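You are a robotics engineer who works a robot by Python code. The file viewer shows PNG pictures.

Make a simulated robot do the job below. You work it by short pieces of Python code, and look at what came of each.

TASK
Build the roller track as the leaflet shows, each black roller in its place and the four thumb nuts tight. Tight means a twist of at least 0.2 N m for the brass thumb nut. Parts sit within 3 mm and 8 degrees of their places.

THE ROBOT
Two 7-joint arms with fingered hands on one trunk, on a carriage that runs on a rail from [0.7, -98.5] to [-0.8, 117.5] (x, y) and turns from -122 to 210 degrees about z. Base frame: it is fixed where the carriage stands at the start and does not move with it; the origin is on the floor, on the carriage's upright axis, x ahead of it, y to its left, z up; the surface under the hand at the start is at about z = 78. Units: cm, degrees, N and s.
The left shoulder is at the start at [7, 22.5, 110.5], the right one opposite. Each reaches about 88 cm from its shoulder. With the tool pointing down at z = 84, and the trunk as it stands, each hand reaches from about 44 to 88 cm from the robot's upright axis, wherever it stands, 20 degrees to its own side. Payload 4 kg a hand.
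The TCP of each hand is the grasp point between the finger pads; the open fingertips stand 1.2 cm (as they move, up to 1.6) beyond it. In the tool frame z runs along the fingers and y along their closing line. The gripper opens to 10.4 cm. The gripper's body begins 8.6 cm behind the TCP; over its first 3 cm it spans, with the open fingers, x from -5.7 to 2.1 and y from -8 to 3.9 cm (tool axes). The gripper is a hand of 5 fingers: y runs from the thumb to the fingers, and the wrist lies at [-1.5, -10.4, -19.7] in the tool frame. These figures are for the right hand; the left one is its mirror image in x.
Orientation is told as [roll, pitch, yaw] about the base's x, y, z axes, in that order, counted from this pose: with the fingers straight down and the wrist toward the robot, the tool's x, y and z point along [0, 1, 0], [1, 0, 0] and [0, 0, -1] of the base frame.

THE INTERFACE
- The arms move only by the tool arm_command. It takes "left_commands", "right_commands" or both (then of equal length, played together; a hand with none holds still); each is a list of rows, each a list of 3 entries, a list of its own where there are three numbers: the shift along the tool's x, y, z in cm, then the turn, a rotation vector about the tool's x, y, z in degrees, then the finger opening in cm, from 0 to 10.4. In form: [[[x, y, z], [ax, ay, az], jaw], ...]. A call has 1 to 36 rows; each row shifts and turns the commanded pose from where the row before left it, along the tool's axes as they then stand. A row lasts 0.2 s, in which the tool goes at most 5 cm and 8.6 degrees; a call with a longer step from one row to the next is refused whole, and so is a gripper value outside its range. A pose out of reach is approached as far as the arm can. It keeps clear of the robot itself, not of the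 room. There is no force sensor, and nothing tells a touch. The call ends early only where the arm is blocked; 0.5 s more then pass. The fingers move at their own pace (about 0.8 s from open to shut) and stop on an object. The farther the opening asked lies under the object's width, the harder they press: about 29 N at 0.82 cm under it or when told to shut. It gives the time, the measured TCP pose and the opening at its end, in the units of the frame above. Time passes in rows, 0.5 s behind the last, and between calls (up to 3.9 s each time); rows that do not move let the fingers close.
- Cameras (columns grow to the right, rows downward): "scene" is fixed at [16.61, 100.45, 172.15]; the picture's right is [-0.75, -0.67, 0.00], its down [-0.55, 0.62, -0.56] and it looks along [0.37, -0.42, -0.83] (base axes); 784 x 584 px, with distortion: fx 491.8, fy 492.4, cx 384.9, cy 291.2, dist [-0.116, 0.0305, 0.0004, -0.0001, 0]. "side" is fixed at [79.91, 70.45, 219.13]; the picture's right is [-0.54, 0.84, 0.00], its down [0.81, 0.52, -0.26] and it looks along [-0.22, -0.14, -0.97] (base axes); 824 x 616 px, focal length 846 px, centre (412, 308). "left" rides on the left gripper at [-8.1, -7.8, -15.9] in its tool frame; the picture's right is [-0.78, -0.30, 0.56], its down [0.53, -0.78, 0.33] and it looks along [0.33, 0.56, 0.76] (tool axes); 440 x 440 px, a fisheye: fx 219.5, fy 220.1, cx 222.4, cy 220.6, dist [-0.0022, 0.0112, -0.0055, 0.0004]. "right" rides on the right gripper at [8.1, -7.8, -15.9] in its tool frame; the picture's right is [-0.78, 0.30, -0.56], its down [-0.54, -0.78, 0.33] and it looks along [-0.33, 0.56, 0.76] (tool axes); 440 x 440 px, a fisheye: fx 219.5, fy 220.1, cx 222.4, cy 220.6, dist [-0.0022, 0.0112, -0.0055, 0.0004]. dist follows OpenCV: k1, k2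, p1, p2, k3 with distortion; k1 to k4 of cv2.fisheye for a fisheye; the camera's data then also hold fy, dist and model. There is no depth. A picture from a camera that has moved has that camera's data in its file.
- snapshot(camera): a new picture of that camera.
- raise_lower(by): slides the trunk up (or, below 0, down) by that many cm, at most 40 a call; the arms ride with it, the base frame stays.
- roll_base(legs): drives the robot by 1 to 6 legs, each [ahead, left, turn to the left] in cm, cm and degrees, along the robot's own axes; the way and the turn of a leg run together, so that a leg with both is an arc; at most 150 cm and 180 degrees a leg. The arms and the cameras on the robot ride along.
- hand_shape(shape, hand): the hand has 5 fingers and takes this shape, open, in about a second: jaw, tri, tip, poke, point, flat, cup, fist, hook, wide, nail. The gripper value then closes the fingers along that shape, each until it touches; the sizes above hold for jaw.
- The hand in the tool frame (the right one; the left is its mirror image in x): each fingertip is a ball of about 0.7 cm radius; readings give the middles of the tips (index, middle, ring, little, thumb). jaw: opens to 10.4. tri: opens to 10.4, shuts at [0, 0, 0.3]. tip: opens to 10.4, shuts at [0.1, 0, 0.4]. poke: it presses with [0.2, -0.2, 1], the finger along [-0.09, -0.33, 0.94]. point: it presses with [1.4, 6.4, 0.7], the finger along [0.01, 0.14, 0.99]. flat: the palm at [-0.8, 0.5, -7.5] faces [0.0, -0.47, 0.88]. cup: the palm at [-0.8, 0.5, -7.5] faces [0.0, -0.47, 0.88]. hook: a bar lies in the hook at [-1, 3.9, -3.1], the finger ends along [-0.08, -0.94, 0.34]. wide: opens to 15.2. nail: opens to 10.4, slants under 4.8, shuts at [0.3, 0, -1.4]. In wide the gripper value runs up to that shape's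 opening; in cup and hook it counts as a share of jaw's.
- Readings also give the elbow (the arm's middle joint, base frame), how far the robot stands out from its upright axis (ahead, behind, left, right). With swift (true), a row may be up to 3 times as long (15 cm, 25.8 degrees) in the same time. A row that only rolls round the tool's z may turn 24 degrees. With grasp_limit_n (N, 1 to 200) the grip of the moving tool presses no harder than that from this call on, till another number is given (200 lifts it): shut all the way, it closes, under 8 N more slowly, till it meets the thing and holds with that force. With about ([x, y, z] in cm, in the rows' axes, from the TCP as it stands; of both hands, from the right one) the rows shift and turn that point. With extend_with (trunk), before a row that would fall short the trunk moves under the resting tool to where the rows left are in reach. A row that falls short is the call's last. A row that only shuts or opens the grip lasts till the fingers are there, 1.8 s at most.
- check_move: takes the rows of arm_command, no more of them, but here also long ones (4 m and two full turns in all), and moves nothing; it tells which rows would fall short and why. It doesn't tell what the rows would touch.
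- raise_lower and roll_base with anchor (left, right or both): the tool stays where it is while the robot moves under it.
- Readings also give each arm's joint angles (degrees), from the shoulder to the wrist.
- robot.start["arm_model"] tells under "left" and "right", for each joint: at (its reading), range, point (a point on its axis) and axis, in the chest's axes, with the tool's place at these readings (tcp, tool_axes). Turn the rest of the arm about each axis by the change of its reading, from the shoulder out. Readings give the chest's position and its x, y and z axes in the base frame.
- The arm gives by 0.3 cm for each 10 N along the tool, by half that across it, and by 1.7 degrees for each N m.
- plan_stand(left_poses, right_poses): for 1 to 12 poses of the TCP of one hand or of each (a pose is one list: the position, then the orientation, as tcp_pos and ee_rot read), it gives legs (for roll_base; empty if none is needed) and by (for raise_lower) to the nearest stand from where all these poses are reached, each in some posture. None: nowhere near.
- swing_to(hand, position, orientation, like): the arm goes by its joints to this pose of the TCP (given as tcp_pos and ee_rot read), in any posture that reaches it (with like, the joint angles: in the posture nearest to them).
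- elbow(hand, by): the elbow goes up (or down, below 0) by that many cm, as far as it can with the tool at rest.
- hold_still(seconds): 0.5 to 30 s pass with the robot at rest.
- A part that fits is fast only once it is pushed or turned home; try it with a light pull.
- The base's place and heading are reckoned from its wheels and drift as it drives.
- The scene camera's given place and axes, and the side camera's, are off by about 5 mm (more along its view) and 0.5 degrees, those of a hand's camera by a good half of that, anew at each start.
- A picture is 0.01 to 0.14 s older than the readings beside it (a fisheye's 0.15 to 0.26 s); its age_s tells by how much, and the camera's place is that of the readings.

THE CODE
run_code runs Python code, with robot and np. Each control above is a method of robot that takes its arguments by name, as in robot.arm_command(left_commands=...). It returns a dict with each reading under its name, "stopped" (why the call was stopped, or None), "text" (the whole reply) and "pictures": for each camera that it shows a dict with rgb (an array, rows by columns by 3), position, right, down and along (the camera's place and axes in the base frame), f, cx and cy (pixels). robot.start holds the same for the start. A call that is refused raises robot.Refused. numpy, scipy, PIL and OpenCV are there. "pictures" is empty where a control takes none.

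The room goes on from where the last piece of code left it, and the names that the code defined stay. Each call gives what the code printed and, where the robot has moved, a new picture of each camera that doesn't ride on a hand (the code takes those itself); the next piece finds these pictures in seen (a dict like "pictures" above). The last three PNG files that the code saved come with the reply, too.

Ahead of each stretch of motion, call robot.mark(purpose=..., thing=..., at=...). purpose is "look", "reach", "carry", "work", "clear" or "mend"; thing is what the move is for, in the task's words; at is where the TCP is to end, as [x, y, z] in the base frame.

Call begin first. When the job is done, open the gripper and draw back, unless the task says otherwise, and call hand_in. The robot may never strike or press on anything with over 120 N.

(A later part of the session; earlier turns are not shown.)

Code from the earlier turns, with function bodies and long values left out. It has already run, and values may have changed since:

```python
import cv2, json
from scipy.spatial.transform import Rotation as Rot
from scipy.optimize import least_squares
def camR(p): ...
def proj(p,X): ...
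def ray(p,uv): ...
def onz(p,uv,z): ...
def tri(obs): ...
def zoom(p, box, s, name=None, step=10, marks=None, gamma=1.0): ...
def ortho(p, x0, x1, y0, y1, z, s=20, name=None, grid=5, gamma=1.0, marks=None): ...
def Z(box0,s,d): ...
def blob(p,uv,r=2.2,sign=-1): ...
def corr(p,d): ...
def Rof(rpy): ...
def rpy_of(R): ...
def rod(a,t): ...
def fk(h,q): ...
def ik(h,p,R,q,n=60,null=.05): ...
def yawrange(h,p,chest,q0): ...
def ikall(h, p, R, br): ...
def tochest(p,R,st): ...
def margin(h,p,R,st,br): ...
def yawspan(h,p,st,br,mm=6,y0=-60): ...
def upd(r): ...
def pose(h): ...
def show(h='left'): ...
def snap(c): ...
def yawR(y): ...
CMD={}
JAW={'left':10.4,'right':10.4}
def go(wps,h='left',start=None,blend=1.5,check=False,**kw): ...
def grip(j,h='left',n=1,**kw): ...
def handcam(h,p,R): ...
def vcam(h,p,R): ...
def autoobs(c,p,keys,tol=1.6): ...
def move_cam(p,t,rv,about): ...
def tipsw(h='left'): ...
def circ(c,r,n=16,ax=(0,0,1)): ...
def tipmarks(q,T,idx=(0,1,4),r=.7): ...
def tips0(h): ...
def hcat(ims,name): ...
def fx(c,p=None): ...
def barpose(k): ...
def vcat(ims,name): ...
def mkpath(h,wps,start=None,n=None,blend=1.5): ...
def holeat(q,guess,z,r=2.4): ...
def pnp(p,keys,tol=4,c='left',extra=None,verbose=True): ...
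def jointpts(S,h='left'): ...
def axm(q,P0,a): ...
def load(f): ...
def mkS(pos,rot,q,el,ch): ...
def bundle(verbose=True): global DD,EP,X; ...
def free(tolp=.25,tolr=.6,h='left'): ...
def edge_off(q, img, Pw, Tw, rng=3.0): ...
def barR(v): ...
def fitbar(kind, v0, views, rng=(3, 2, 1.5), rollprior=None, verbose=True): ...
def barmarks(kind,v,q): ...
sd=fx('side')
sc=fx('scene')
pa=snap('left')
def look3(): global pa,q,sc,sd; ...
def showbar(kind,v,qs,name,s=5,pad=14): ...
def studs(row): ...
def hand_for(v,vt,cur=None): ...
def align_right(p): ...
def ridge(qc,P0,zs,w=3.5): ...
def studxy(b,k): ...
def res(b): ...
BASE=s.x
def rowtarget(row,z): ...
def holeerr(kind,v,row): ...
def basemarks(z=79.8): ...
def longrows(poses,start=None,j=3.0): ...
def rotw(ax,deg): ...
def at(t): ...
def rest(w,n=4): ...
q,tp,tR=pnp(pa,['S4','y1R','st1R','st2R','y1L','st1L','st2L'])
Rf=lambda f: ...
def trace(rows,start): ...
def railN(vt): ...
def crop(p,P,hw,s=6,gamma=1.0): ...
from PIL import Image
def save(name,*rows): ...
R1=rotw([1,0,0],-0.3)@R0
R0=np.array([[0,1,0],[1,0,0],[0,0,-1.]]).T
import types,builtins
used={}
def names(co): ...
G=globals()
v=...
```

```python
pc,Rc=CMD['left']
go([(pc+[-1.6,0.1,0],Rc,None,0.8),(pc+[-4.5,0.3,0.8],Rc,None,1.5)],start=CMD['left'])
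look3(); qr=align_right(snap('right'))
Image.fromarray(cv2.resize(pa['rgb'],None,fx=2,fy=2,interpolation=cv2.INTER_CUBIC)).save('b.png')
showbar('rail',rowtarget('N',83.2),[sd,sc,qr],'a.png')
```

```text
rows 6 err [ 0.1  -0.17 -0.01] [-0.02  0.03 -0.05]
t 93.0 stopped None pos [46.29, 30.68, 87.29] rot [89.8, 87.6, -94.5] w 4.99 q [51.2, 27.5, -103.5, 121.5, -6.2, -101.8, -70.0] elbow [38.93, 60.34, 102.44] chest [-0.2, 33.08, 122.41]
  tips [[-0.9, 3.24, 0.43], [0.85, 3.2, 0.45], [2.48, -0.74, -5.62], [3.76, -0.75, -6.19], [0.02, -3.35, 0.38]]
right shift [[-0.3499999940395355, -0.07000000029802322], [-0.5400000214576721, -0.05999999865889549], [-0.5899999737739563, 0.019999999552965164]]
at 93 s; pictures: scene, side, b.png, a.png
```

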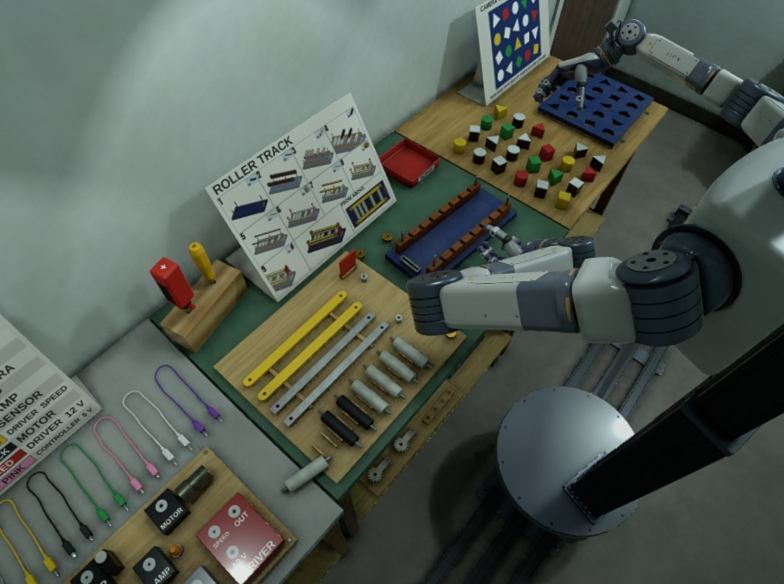

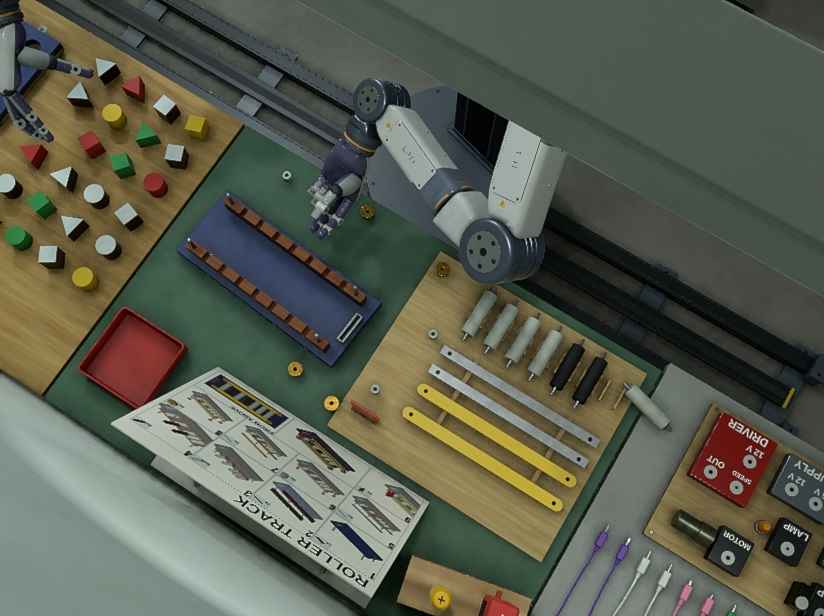

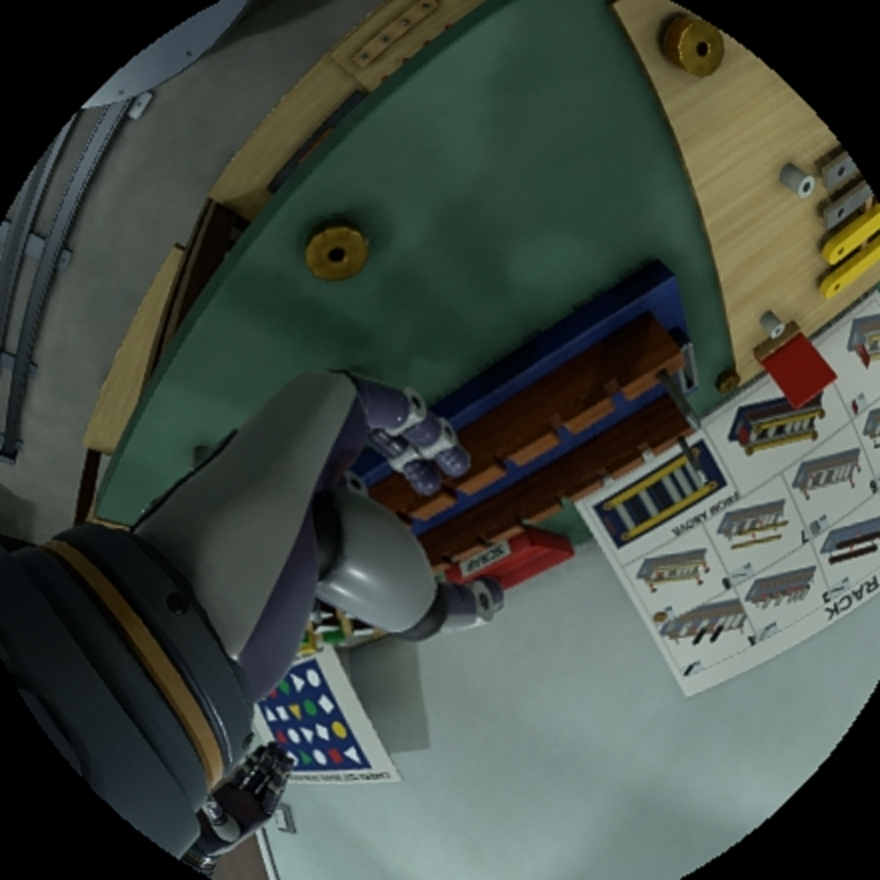

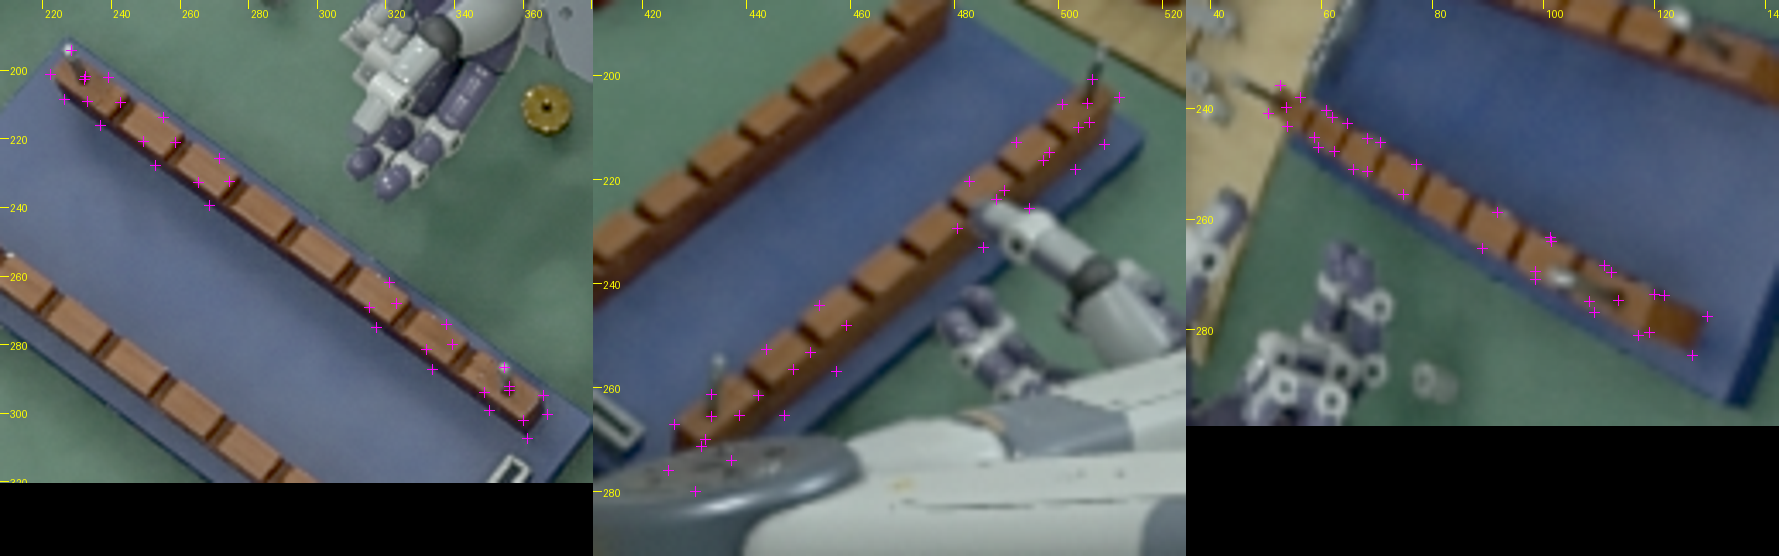

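```python
save('a.png',[crop(sd,[43,78,79.8],110,4,.75),crop(sc,[43,78,79.8],110,4,.75)])
save('b.png',[crop(sd,[43,87,79.8],44,10,.75),crop(sc,[43,87,79.8],44,10,.75)])
```

```text
at 93 s; pictures: a.png, b.png
```

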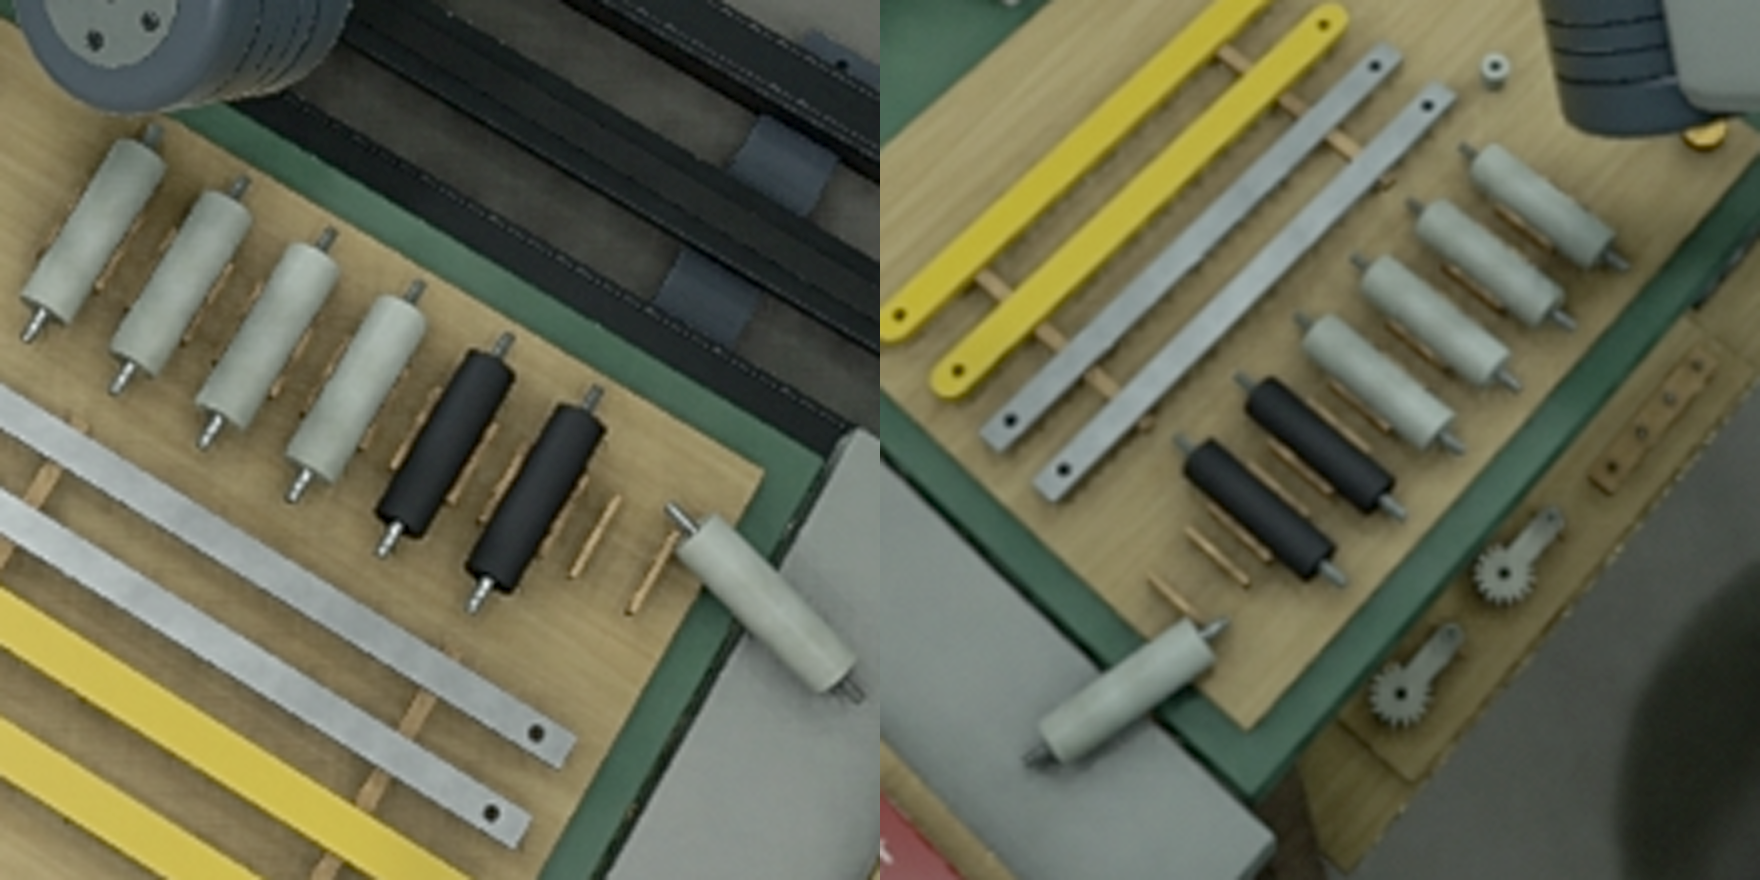

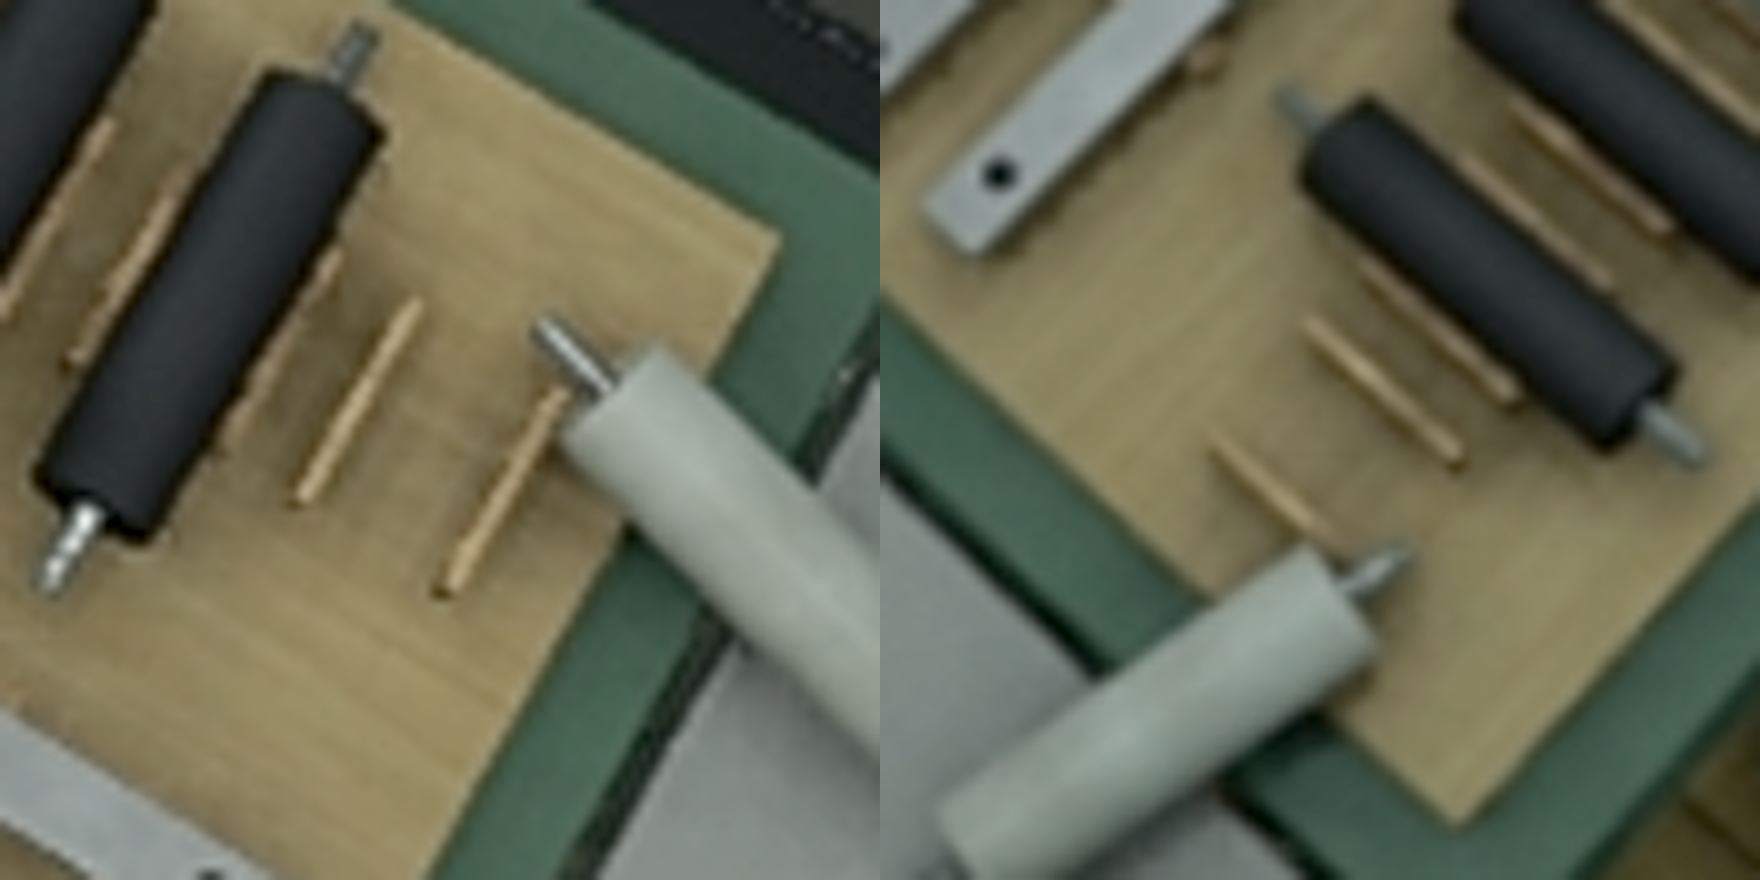

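```python
def rolR(v): return Rot.from_euler('yz',[-v[3],v[4]],degrees=True).as_matrix()   # x along the axle
def cylpts(q,v,r,ss,ends,half=4.0,ths=(28,40,52,64)):
    R=rolR(v); c=R.T@(q['position']-v[:3]); d=np.hypot(c[1],c[2]); n=np.array([0,c[1],c[2]])/d; b=np.cross([1,0,0],n); ph=np.arccos(r/d); L=[];Tn=[];tag=[]
    for sg in (1,-1):
        for s_ in (ss[sg] if isinstance(ss,dict) else ss): L.append(np.array([s_,0,0])+r*(np.cos(ph)*n+sg*np.sin(ph)*b)); Tn.append([1,0,0]); tag.append('s%+d'%sg)
    for e in ends:
        vis=e*c[0]>half
        for th in np.radians(np.r_[ths,-np.array(ths)]):
            k=-1 if vis else 1
            L.append(np.array([e*half,0,0])+r*(k*np.cos(th)*n+np.sin(th)*b)); Tn.append(-k*np.sin(th)*n+np.cos(th)*b); tag.append('e%+d'%e)
    return np.array(L),np.array(Tn,float),np.array(tag)
def fitrol(v0,r,views,rng=(2.5,1.5,1.2),prior=(1,1,1,10,10),verbose=True,fitr=False,half=4.0):
    v0=np.array(v0,float); v=np.r_[v0,0,0]
    for it,rg in enumerate(rng):
        obs=[]; R=rolR(v)
        for vw in views:
            q,ss,ends=vw[:3]; k=vw[3] if len(vw)>3 else 1
            L,Tn,tag=cylpts(q,v,r,ss,ends,half); Ls=L*[1+v[6]/half,1+v[5]/r,1+v[5]/r]
            uv,n,ok=edge_off(q,q['rgb'].astype(np.float32),v[:3]+Ls@R.T,Tn@R.T,rg*k); obs.append((q,L[ok],uv[ok],n[ok],tag[ok]))
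        def rs(v,o): return ((proj(o[0],v[:3]+(o[1]*[1+v[6]/half,1+v[5]/r,1+v[5]/r])@rolR(v).T)-o[2])*o[3]).sum(1)
        def res(v): return np.concatenate([rs(v,o)/.35 for o in obs if len(o[1])]+[(v[:5]-v0)/prior,v[5:]/(.1 if fitr else .003)])
        v=least_squares(res,v,loss='cauchy' if it else 'soft_l1').x
    if verbose: print('roller',v.round(2),[{t:(int((o[4]==t).sum()),round(float(np.median(abs(rs(v,o)[o[4]==t]))),2)) for t in np.unique(o[4]).tolist()} for o in obs if len(o[1])])
    return v[:5]
def rolmarks(q,v,r,half=4.0):
    L,_,_=cylpts(q,v,r,[-4,-2.5,2.5,4],(1,-1),half,ths=(45,)); L=np.vstack([L,[[5.6,0,0],[-5.6,0,0]]]); return proj(q,v[:3]+L@rolR(v).T)
def showm(qs,ms,name,s=8,pad=12,gamma=.65):
    ims=[]
    for q,m in zip(qs,ms):
        H,W=q['rgb'].shape[:2]; b=(max(int(m[:,0].min())-pad,0),max(int(m[:,1].min())-pad,0),min(int(m[:,0].max())+pad,W),min(int(m[:,1].max())+pad,H))
        ims.append(zoom(q,b,min(s,1780/len(qs)/(b[2]-b[0]),900/(b[3]-b[1])),step=20,gamma=gamma,marks=m))
    hcat(ims,name)
SO=[-3.7,-3.3,-2.9,-2.5,2.5,2.9,3.3,3.7]
ROL={}
for k,y,r in [('g1',61.1,1.2),('g2',65.35,1.2),('g3',69.65,1.2),('g4',73.95,1.2),('b1',78.3,1.1),('b2',82.6,1.1)]:
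    ROL[k]=fitrol([42.95,y,78.55+r,0,0.3],r,[(sd,SO,(1,-1)),(sc,SO,(1,-1))],fitr=True)
ROL['g0']=fitrol([41.5,92.8,79.55,-3,77],1.2,[(sd,SO+[-1.5,-.5,.5,1.5],(1,-1)),(sc,SO+[-1.5,-.5,.5,1.5],(1,-1))],rng=(3,2,1.5,1.2),fitr=True)
showm([sd,sc],[np.vstack([rolmarks(c_,v_,1.1 if k[0]=='b' else 1.2) for k,v_ in ROL.items()]) for c_ in (sd,sc)],'a.png')
```

```text
roller [43.12 61.07 80.46  6.66  0.53 -0.02 -0.12] [{'e+1': (8, 0.19), 'e-1': (8, 0.2), 's+1': (8, 0.22), 's-1': (8, 0.05)}, {'e+1': (7, 0.28), 'e-1': (8, 0.27), 's+1': (4, 0.35), 's-1': (8, 0.06)}]
roller [43.1  65.35 80.45  5.02  0.56 -0.02 -0.14] [{'e+1': (8, 0.07), 'e-1': (8, 0.12), 's+1': (8, 0.07), 's-1': (8, 0.08)}, {'e+1': (7, 0.28), 'e-1': (8, 0.19), 's+1': (4, 0.57), 's-1': (8, 0.13)}]
roller [43.08 69.63 80.46  2.32  0.17 -0.04 -0.16] [{'e+1': (8, 0.17), 'e-1': (8, 0.17), 's+1': (8, 0.09), 's-1': (8, 0.07)}, {'e+1': (7, 0.16), 'e-1': (8, 0.13), 's+1': (7, 0.62), 's-1': (8, 0.12)}]
roller [43.05 73.91 80.44  4.62  0.16 -0.03 -0.15] [{'e+1': (8, 0.14), 'e-1': (8, 0.28), 's+1': (8, 0.06), 's-1': (8, 0.05)}, {'e+1': (7, 0.3), 'e-1': (8, 0.16), 's+1': (5, 0.59), 's-1': (8, 0.15)}]
roller [43.02 78.24 79.81 -0.45  0.37  0.07  0.02] [{'e+1': (8, 0.07), 'e-1': (8, 0.11), 's+1': (8, 0.07), 's-1': (8, 0.01)}, {'e+1': (8, 0.14), 'e-1': (8, 0.04), 's+1': (8, 0.04), 's-1': (8, 0.09)}]
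roller [43.   82.55 79.8  -0.4   0.38  0.07  0.03] [{'e+1': (8, 0.06), 'e-1': (8, 0.08), 's+1': (8, 0.05), 's-1': (8, 0.04)}, {'e+1': (8, 0.07), 'e-1': (8, 0.11), 's+1': (8, 0.04), 's-1': (8, 0.03)}]
roller [41.64 92.75 79.65 -6.11 76.4  -0.06  0.06] [{'e+1': (8, 0.08), 'e-1': (1, 0.94), 's+1': (12, 0.4), 's-1': (12, 0.23)}, {'e+1': (8, 0.14), 'e-1': (8, 0.13), 's+1': (12, 0.08), 's-1': (11, 0.17)}]
at 93 s; pictures: a.png
```

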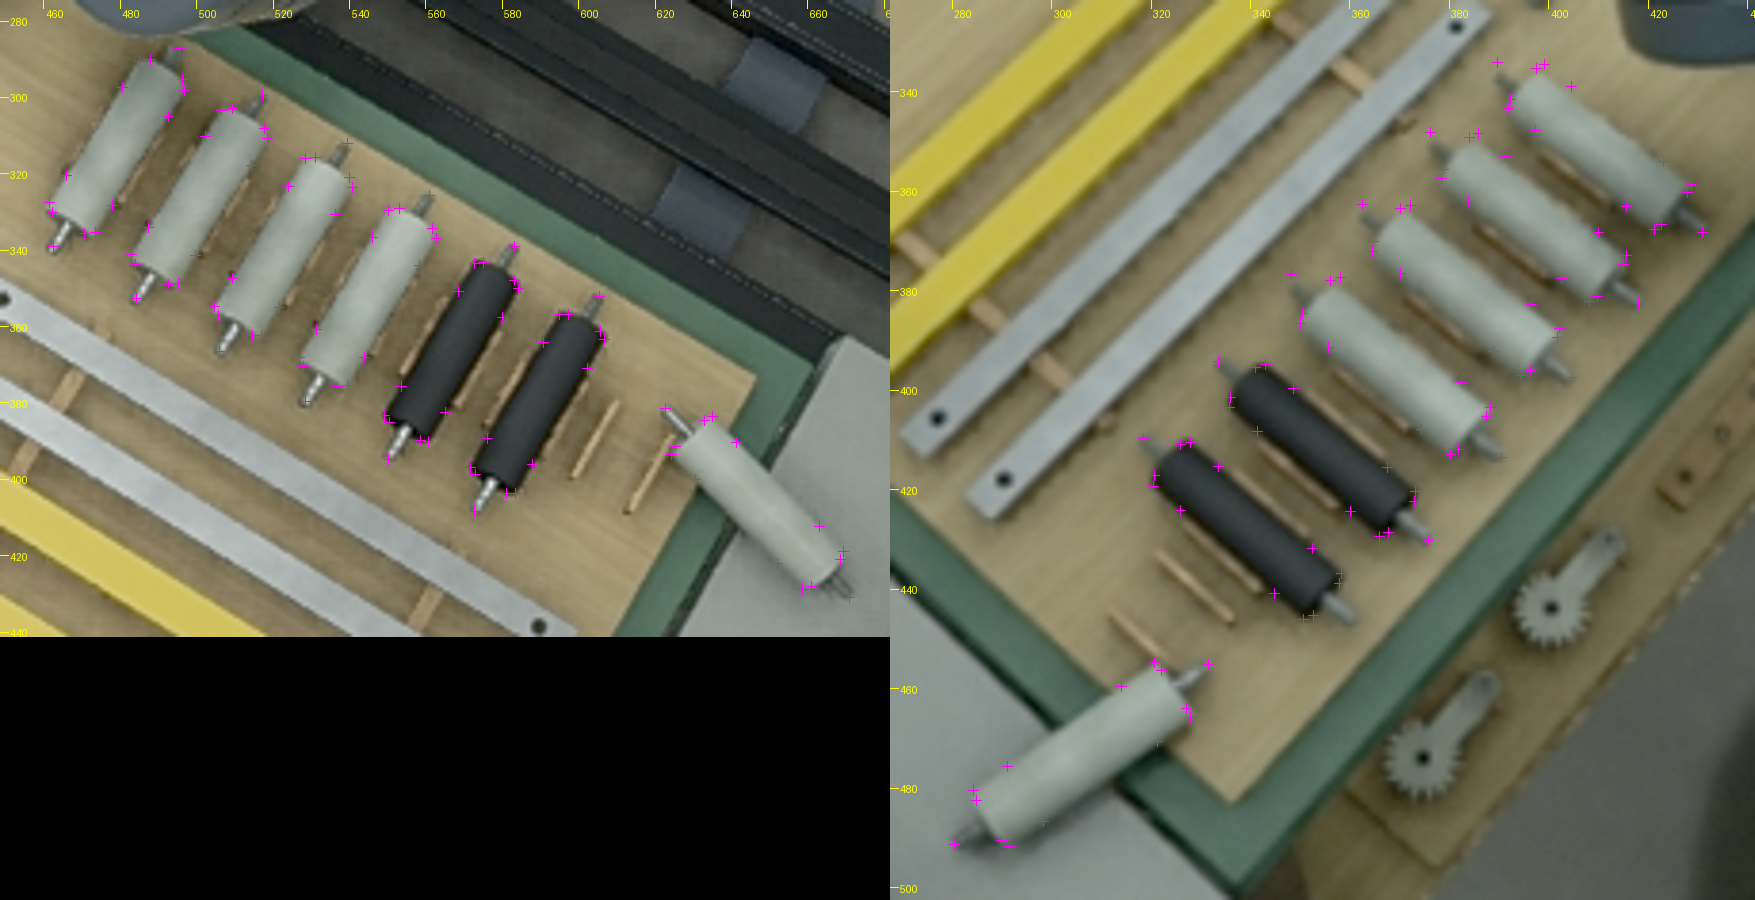

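```python
for k,x,y in [('g1',43.12,61.05),('g2',43.10,65.35),('g3',43.07,69.64),('g4',43.05,73.93),('b1',43.02,78.24),('b2',43.0,82.55)]: ROL[k]=np.array([x,y,79.78,0,0.35])
def seat(s,z=82.8):
    a=np.radians(BASE[2]); return np.array([BASE[0]-np.sin(a)*s,BASE[1]+np.cos(a)*s,z])
def Rtilt(yaw,t): # t>0 raises the finger side (turn about the tool's x)
    return yawR(yaw)@rotw([1,0,0],-t)
print((Rtilt(-90,25)@[0,1,0]).round(2),(Rtilt(-90,25)@[1.5,-10.4,-19.7]).round(1))
pc,Rc=CMD['left']; Rg=yawR(-89.65)
def slerp(Ra,Rb,s): return Rot.from_rotvec(s*Rot.from_matrix(Rb@Ra.T).as_rotvec()).as_matrix()@Ra
wps=[(pc+[-0.5,2,4.5],slerp(Rc,Rg,.08),None,3),([44,50,93],slerp(Rc,Rg,.75),None,4),([43.1,60.9,86],Rg,None,4)]
go(wps,start=CMD['left'],check=True)
rows,end,_=mkpath('left',wps,CMD['left'])
ps=[end,([43.1,61,80.3],Rg),([43.1,61,90],Rg),(seat(-10.8,90),yawR(-94.4)),(seat(-10.8,83.3),yawR(-94.4)),(seat(-7.2,83.3),Rtilt(-94.4,25)),(seat(-3.6,83.3),Rtilt(-94.4,25)),(seat(10.8,83.3),yawR(-94.4)),([43,82.5,88],Rg),([43,82.5,80.3],Rg),([41.6,92.8,88],yawR(-13.6)),([41.6,92.8,80],yawR(-13.6))]
print(robot.check_move(left_commands=longrows([trace(rows,CMD['left'])[i] for i in (4,8,12)]+ps))['text'])
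```

```text
[ 0.   -0.91  0.42] [ 1.5 17.8 13.5]
18 every row is in reach
left fingertips at the last pose, as now bent (base frame): [[42.3, 57.6, 85.6], [44.1, 57.6, 85.6], [45.6, 61.5, 91.5], [46.8, 61.6, 92.2], [43.1, 64.1, 85.7]]
every row is in reach
left fingertips at the last pose, as now bent (base frame): [[44.3, 91.3, 79.8], [44.8, 93.0, 79.8], [41.3, 95.5, 85.7], [41.5, 96.7, 86.4], [38.2, 93.7, 79.8]]
at 93 s; pictures: scene, side
```

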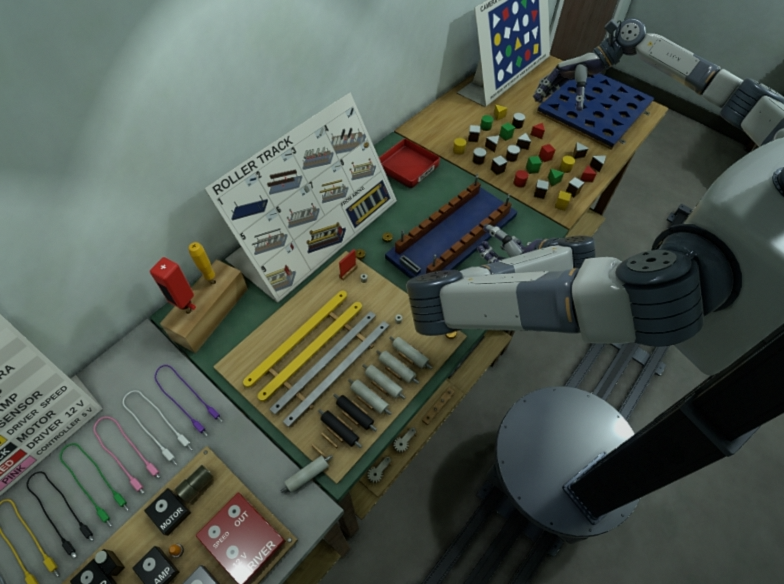

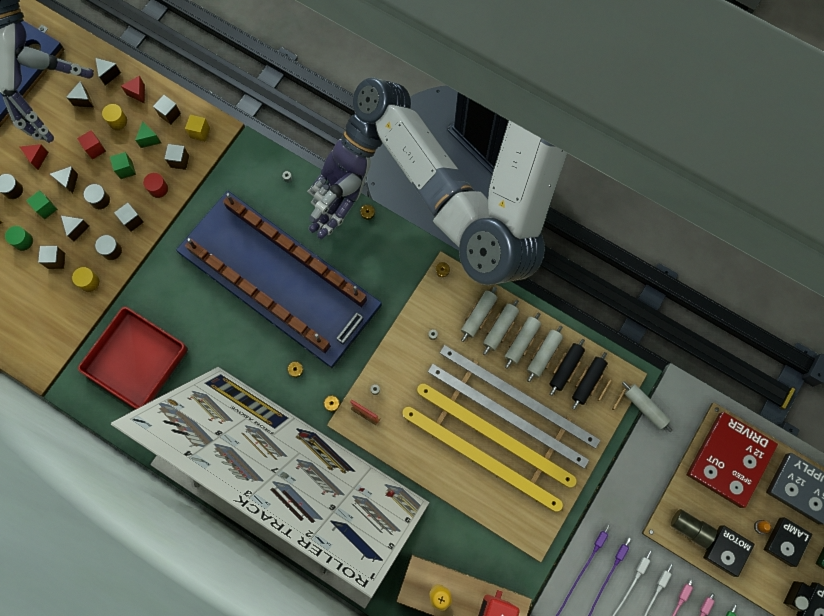

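```python
robot.mark(purpose='reach',thing='grey roller',at=[43.12,60.95,80.3])
wps[-1]=([43.1,60.9,87.5],Rg,None,4)
go(wps,start=CMD['left'])
upd(robot.hand_shape(shape='tip',hand='left')); JAW['left']=10.4; show()
w=([43.12,60.93,82.6],Rg,3.1,1.5)
go([w]+rest(w,4),start=CMD['left'])
look3()
print(tipsw().round(2))
im=zoom(q,(0,0,440,440),2.5,'b.png',step=50,marks=np.vstack([rolmarks(q,ROL[k],1.2) for k in ('g1','g2','g3')]+[proj(q,tipsw()[[0,4]])]))
```

```text
rows 18 err [ 0.01 -0.16  0.15] [-0.    0.2   0.15]
t 97.8 stopped None pos [43.11, 60.74, 87.65] rot [-0.2, 0.0, -89.5] w 4.99 q [25.7, 95.0, -57.8, 112.5, 125.3, -43.8, -81.6] elbow [21.54, 85.8, 124.19] chest [-0.24, 32.97, 122.58]
  tips [[-0.9, 3.24, 0.43], [0.85, 3.2, 0.45], [2.48, -0.74, -5.62], [3.76, -0.75, -6.19], [0.01, -3.32, 0.27]]
t 98.7 stopped None pos [43.06, 60.74, 87.66] rot [0.0, 0.1, -89.5] w 9.83 q [25.6, 95.2, -57.9, 112.7, 125.3, -43.5, -81.8] elbow [21.77, 85.78, 124.42] chest [-0.25, 32.97, 122.58]
  tips [[0.02, 5.79, 0.29], [0.93, -0.33, -4.5], [2.48, -0.74, -5.62], [3.76, -0.75, -6.19], [0.01, -5.91, 0.23]]
rows 6 err [-0.01 -0.19  0.08] [ 0.1  -0.1   0.15]
t 100.9 stopped None pos [43.11, 60.74, 82.68] rot [0.1, 0.1, -89.5] w 2.99 q [23.0, 89.7, -60.2, 107.9, 123.4, -40.5, -84.9] elbow [22.77, 85.55, 121.19] chest [-0.24, 32.97, 122.58]
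  tips [[-0.01, 2.19, 0.43], [0.85, -0.39, -4.67], [2.48, -0.74, -5.62], [3.58, -0.81, -6.19], [0.02, -2.42, 0.21]]
[[43.12 58.55 82.25]
 [43.95 61.13 87.35]
 [45.57 61.49 88.31]
 [46.67 61.57 88.88]
 [43.11 63.16 82.47]]
at 101 s; pictures: scene, side, b.png
```

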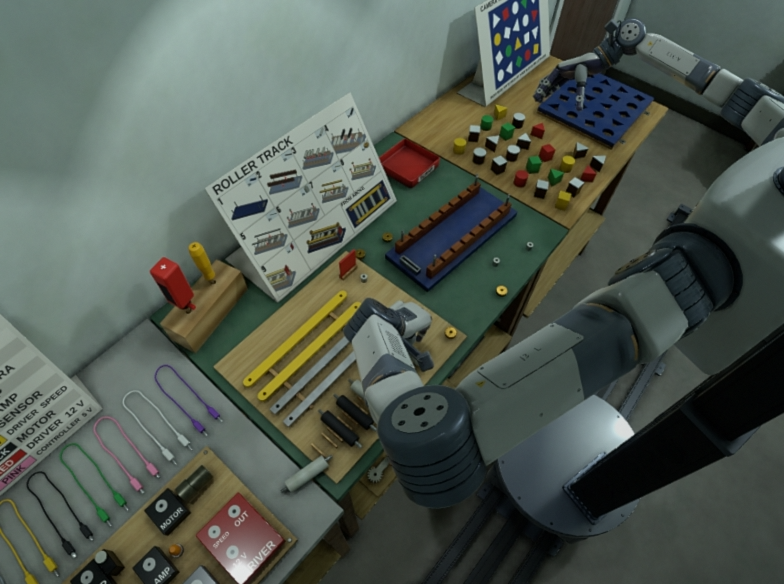

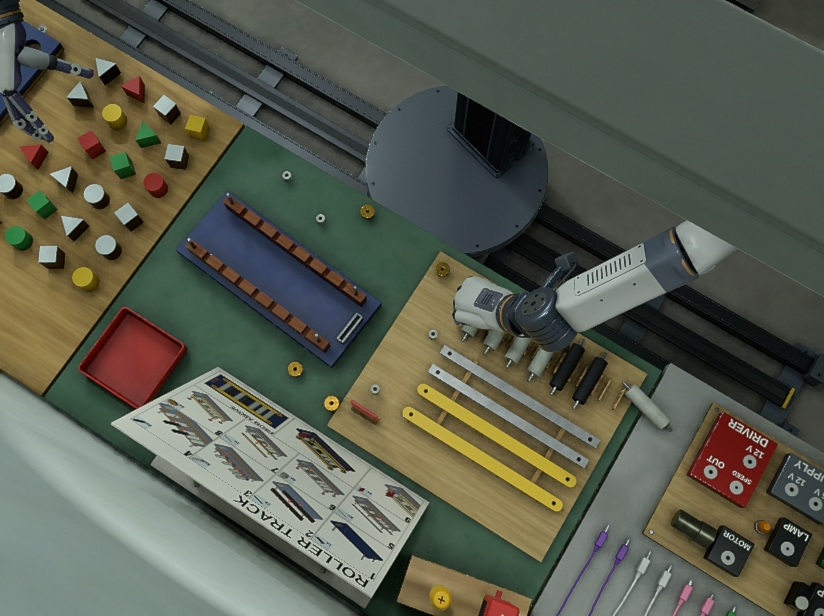

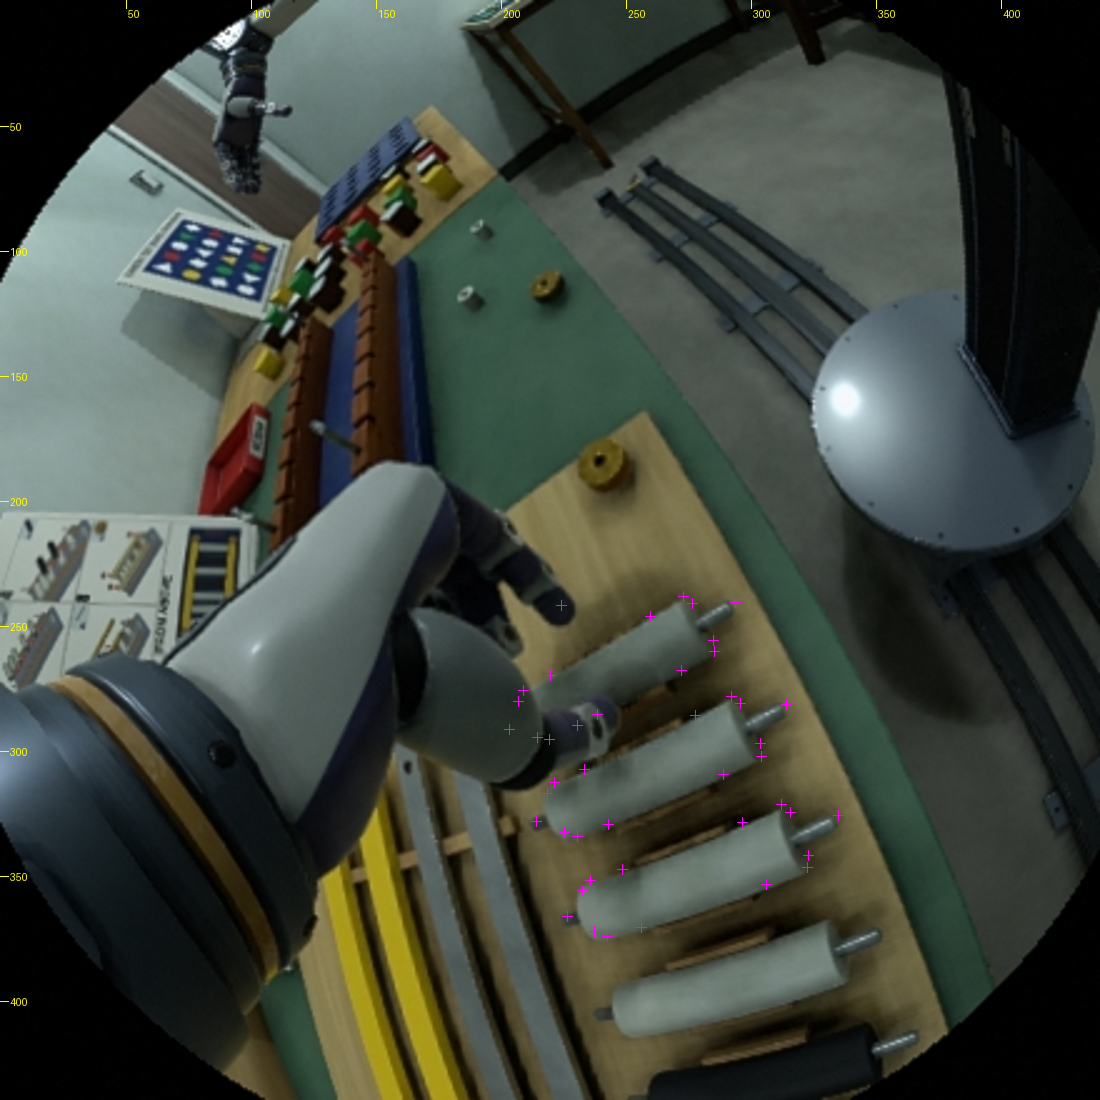

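```python
SA=[-3.7,-3.2,-2.7,-2.3,2.3,2.7,3.2,3.7]
for k in ('g2','g3','g4'):
    fitrol(ROL[k],1.2,[(q,SA,(1,-1))],prior=(1,1,.02,.2,5),fitr=True)
fitrol(ROL['g1'],1.2,[(q,[-3.7,-3.2,-2.7,-2.3],(-1,))],prior=(1,1,.02,.2,.5))
showm([q],[np.vstack([rolmarks(q,ROL[k],1.2) for k in ('g1','g2','g3','g4')]+[proj(q,tipsw()[[0,4]])])],'a.png',s=5)
```

```text
roller [43.28 65.45 79.78 -0.01  0.27  0.01  0.04] [{'e+1': (8, 0.2), 'e-1': (7, 0.18), 's+1': (8, 0.06), 's-1': (8, 0.08)}]
roller [43.25 69.77 79.78 -0.03  0.34  0.    0.05] [{'e+1': (8, 0.11), 'e-1': (6, 0.2), 's+1': (8, 0.13), 's-1': (8, 0.11)}]
roller [43.22 74.1  79.78 -0.03  0.38 -0.    0.05] [{'e+1': (8, 0.14), 'e-1': (7, 0.22), 's+1': (8, 0.07), 's-1': (8, 0.09)}]
roller [43.28 61.14 79.78 -0.01  0.42  0.   -0.  ] [{'e-1': (4, 0.07), 's+1': (4, 0.08), 's-1': (4, 0.17)}]
at 101 s; pictures: a.png
```

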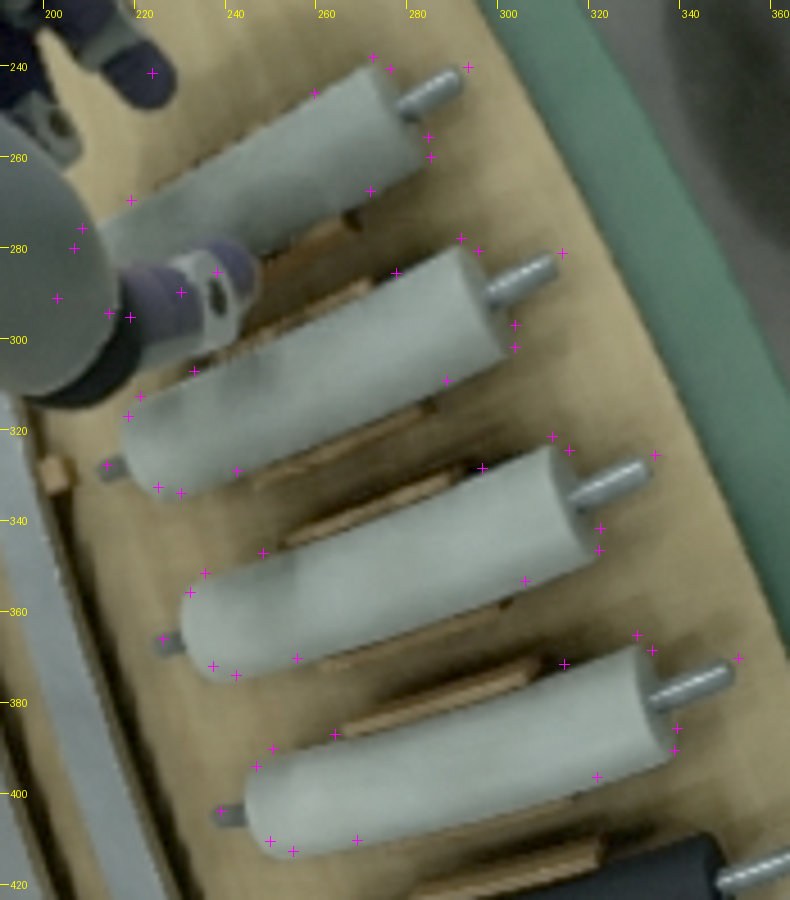

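```python
pg=np.array([43.18,61.03,80.25])
go([(pg+[0,0,1.8],Rg,None,1.0),(pg,Rg,None,0.8)],start=CMD['left'])
pg2=pg+[0,0.1,0]
go([(pg2,Rg,0,1)]+rest((pg2,Rg,0),3),start=CMD['left'],grasp_limit_n=10)
look3(); print(tipsw()[[0,4]].round(2))
zoom(q,(150,180,350,380),4,'b.png',step=50,marks=np.vstack([rolmarks(q,ROL[k],1.2) for k in ('g1','g2')]+[proj(q,tipsw()[[0,4]])]))
```

```text
rows 5 err [-0.02 -0.1   0.18] [ 0.2  -0.1   0.15]
t 102.4 stopped None pos [43.16, 60.93, 80.43] rot [0.1, 0.2, -89.5] w 3.01 q [21.9, 86.9, -60.9, 105.1, 122.6, -39.5, -86.4] elbow [23.27, 85.05, 119.57] chest [-0.29, 32.94, 122.59]
  tips [[-0.01, 2.19, 0.43], [0.85, -0.39, -4.67], [2.48, -0.74, -5.62], [3.58, -0.81, -6.19], [-0.09, -2.29, 0.26]]
rows 3 err [ 0.11 -0.24  0.26] [ 0.2  -0.1   0.15]
t 103.5 stopped None pos [43.29, 60.89, 80.51] rot [0.1, 0.2, -89.5] w 2.63 q [21.8, 87.0, -60.9, 105.0, 123.2, -39.6, -87.0] elbow [23.27, 85.05, 119.57] chest [-0.27, 32.93, 122.58]
  tips [[0.03, 1.86, 0.45], [0.85, -0.42, -5.21], [2.56, -0.75, -6.01], [3.74, -0.69, -6.54], [-0.01, -2.18, 0.24]]
[[43.34 59.03 80.05]
 [43.26 63.07 80.28]]
at 104 s; pictures: scene, side, b.png
```

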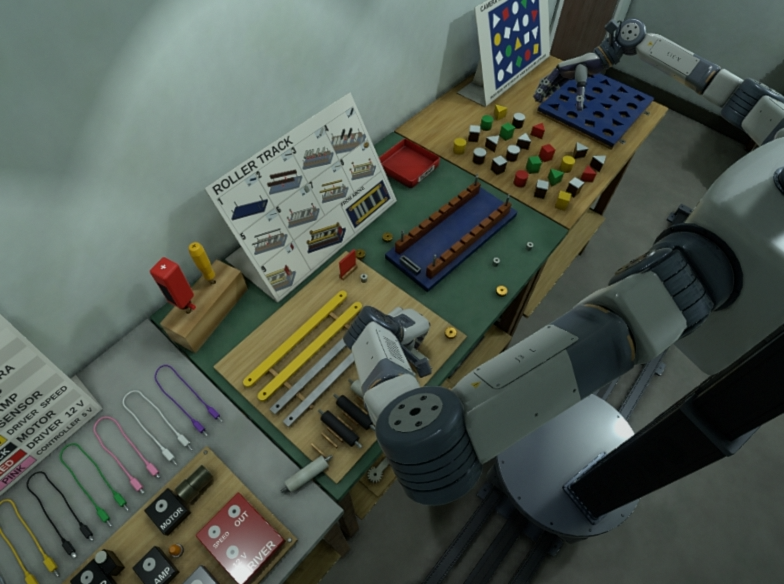

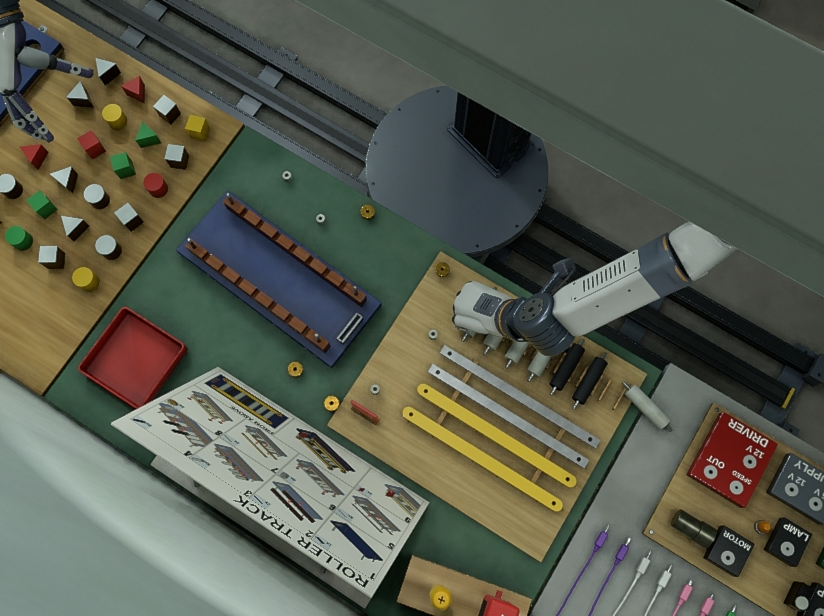

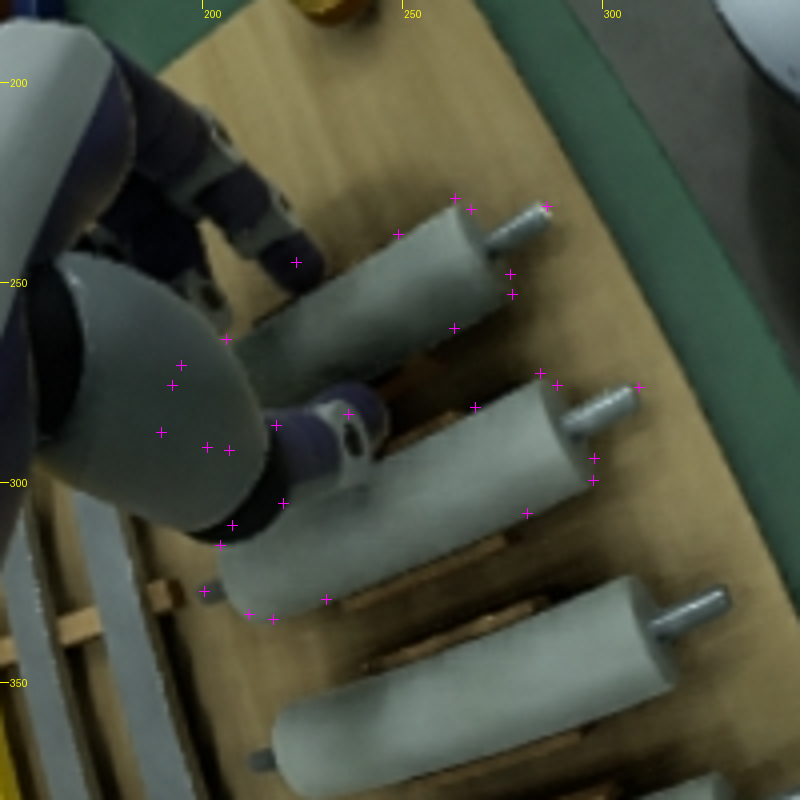

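```python
grip(0,n=2)
print(tipsw()[[0,4]].round(2))
robot.mark(purpose='carry',thing='grey roller',at=(seat(-10.8)+[0,0,.5]).round(1).tolist())
go([(pg2+[0,-0.1,2.5],Rg,None,1.0)],start=CMD['left'])
look3(); print(tipsw()[[0,4]].round(2))
vv=np.r_[pose('left')[0]+[0,0.1,-0.6],0,0.35]
vv=fitrol(vv,1.2,[(q,{1:[-3.7,-3.2,-2.7,-2.2,-1.7],-1:[-3.7,-3.2,-2.7,-2.2,-1.7]},(-1,))],prior=(1,.3,.3,3,3),rng=(4,2,1.5))
zoom(q,(150,180,350,380),4,'b.png',step=50,marks=np.vstack([rolmarks(q,vv,1.2)]+[proj(q,tipsw()[[0,4]])]))
```

```text
t 104.0 stopped None pos [43.29, 60.9, 80.51] rot [0.1, 0.2, -89.5] w 2.63 q [21.8, 87.0, -60.9, 105.0, 123.2, -39.6, -87.0] elbow [23.27, 85.05, 119.57] chest [-0.28, 32.93, 122.58]
  tips [[0.03, 1.86, 0.45], [0.93, -0.42, -5.36], [2.43, -0.62, -5.99], [3.74, -0.69, -6.54], [-0.01, -2.18, 0.24]]
[[43.34 59.04 80.05]
 [43.26 63.08 80.28]]
rows 5 err [-0.02 -0.05  0.08] [ 0.2  -0.1   0.15]
t 105.5 stopped None pos [43.16, 60.98, 82.83] rot [0.1, 0.2, -89.5] w 0.65 q [22.7, 90.0, -59.7, 107.8, 123.8, -40.7, -85.3] elbow [22.58, 85.41, 121.23] chest [-0.25, 32.97, 122.58]
  tips [[-0.12, 0.88, 0.39], [0.87, -0.39, -4.73], [2.51, -0.7, -5.42], [3.62, -0.84, -6.21], [-0.07, -1.02, 0.32]]
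[[43.05 60.1  82.44]
 [43.08 62.   82.51]]
roller [43.03 60.98 82.13 -0.89  3.18 -0.    0.  ] [{'e-1': (4, 0.16), 's+1': (2, 0.5), 's-1': (3, 0.1)}]
at 106 s; pictures: scene, side, b.png
```

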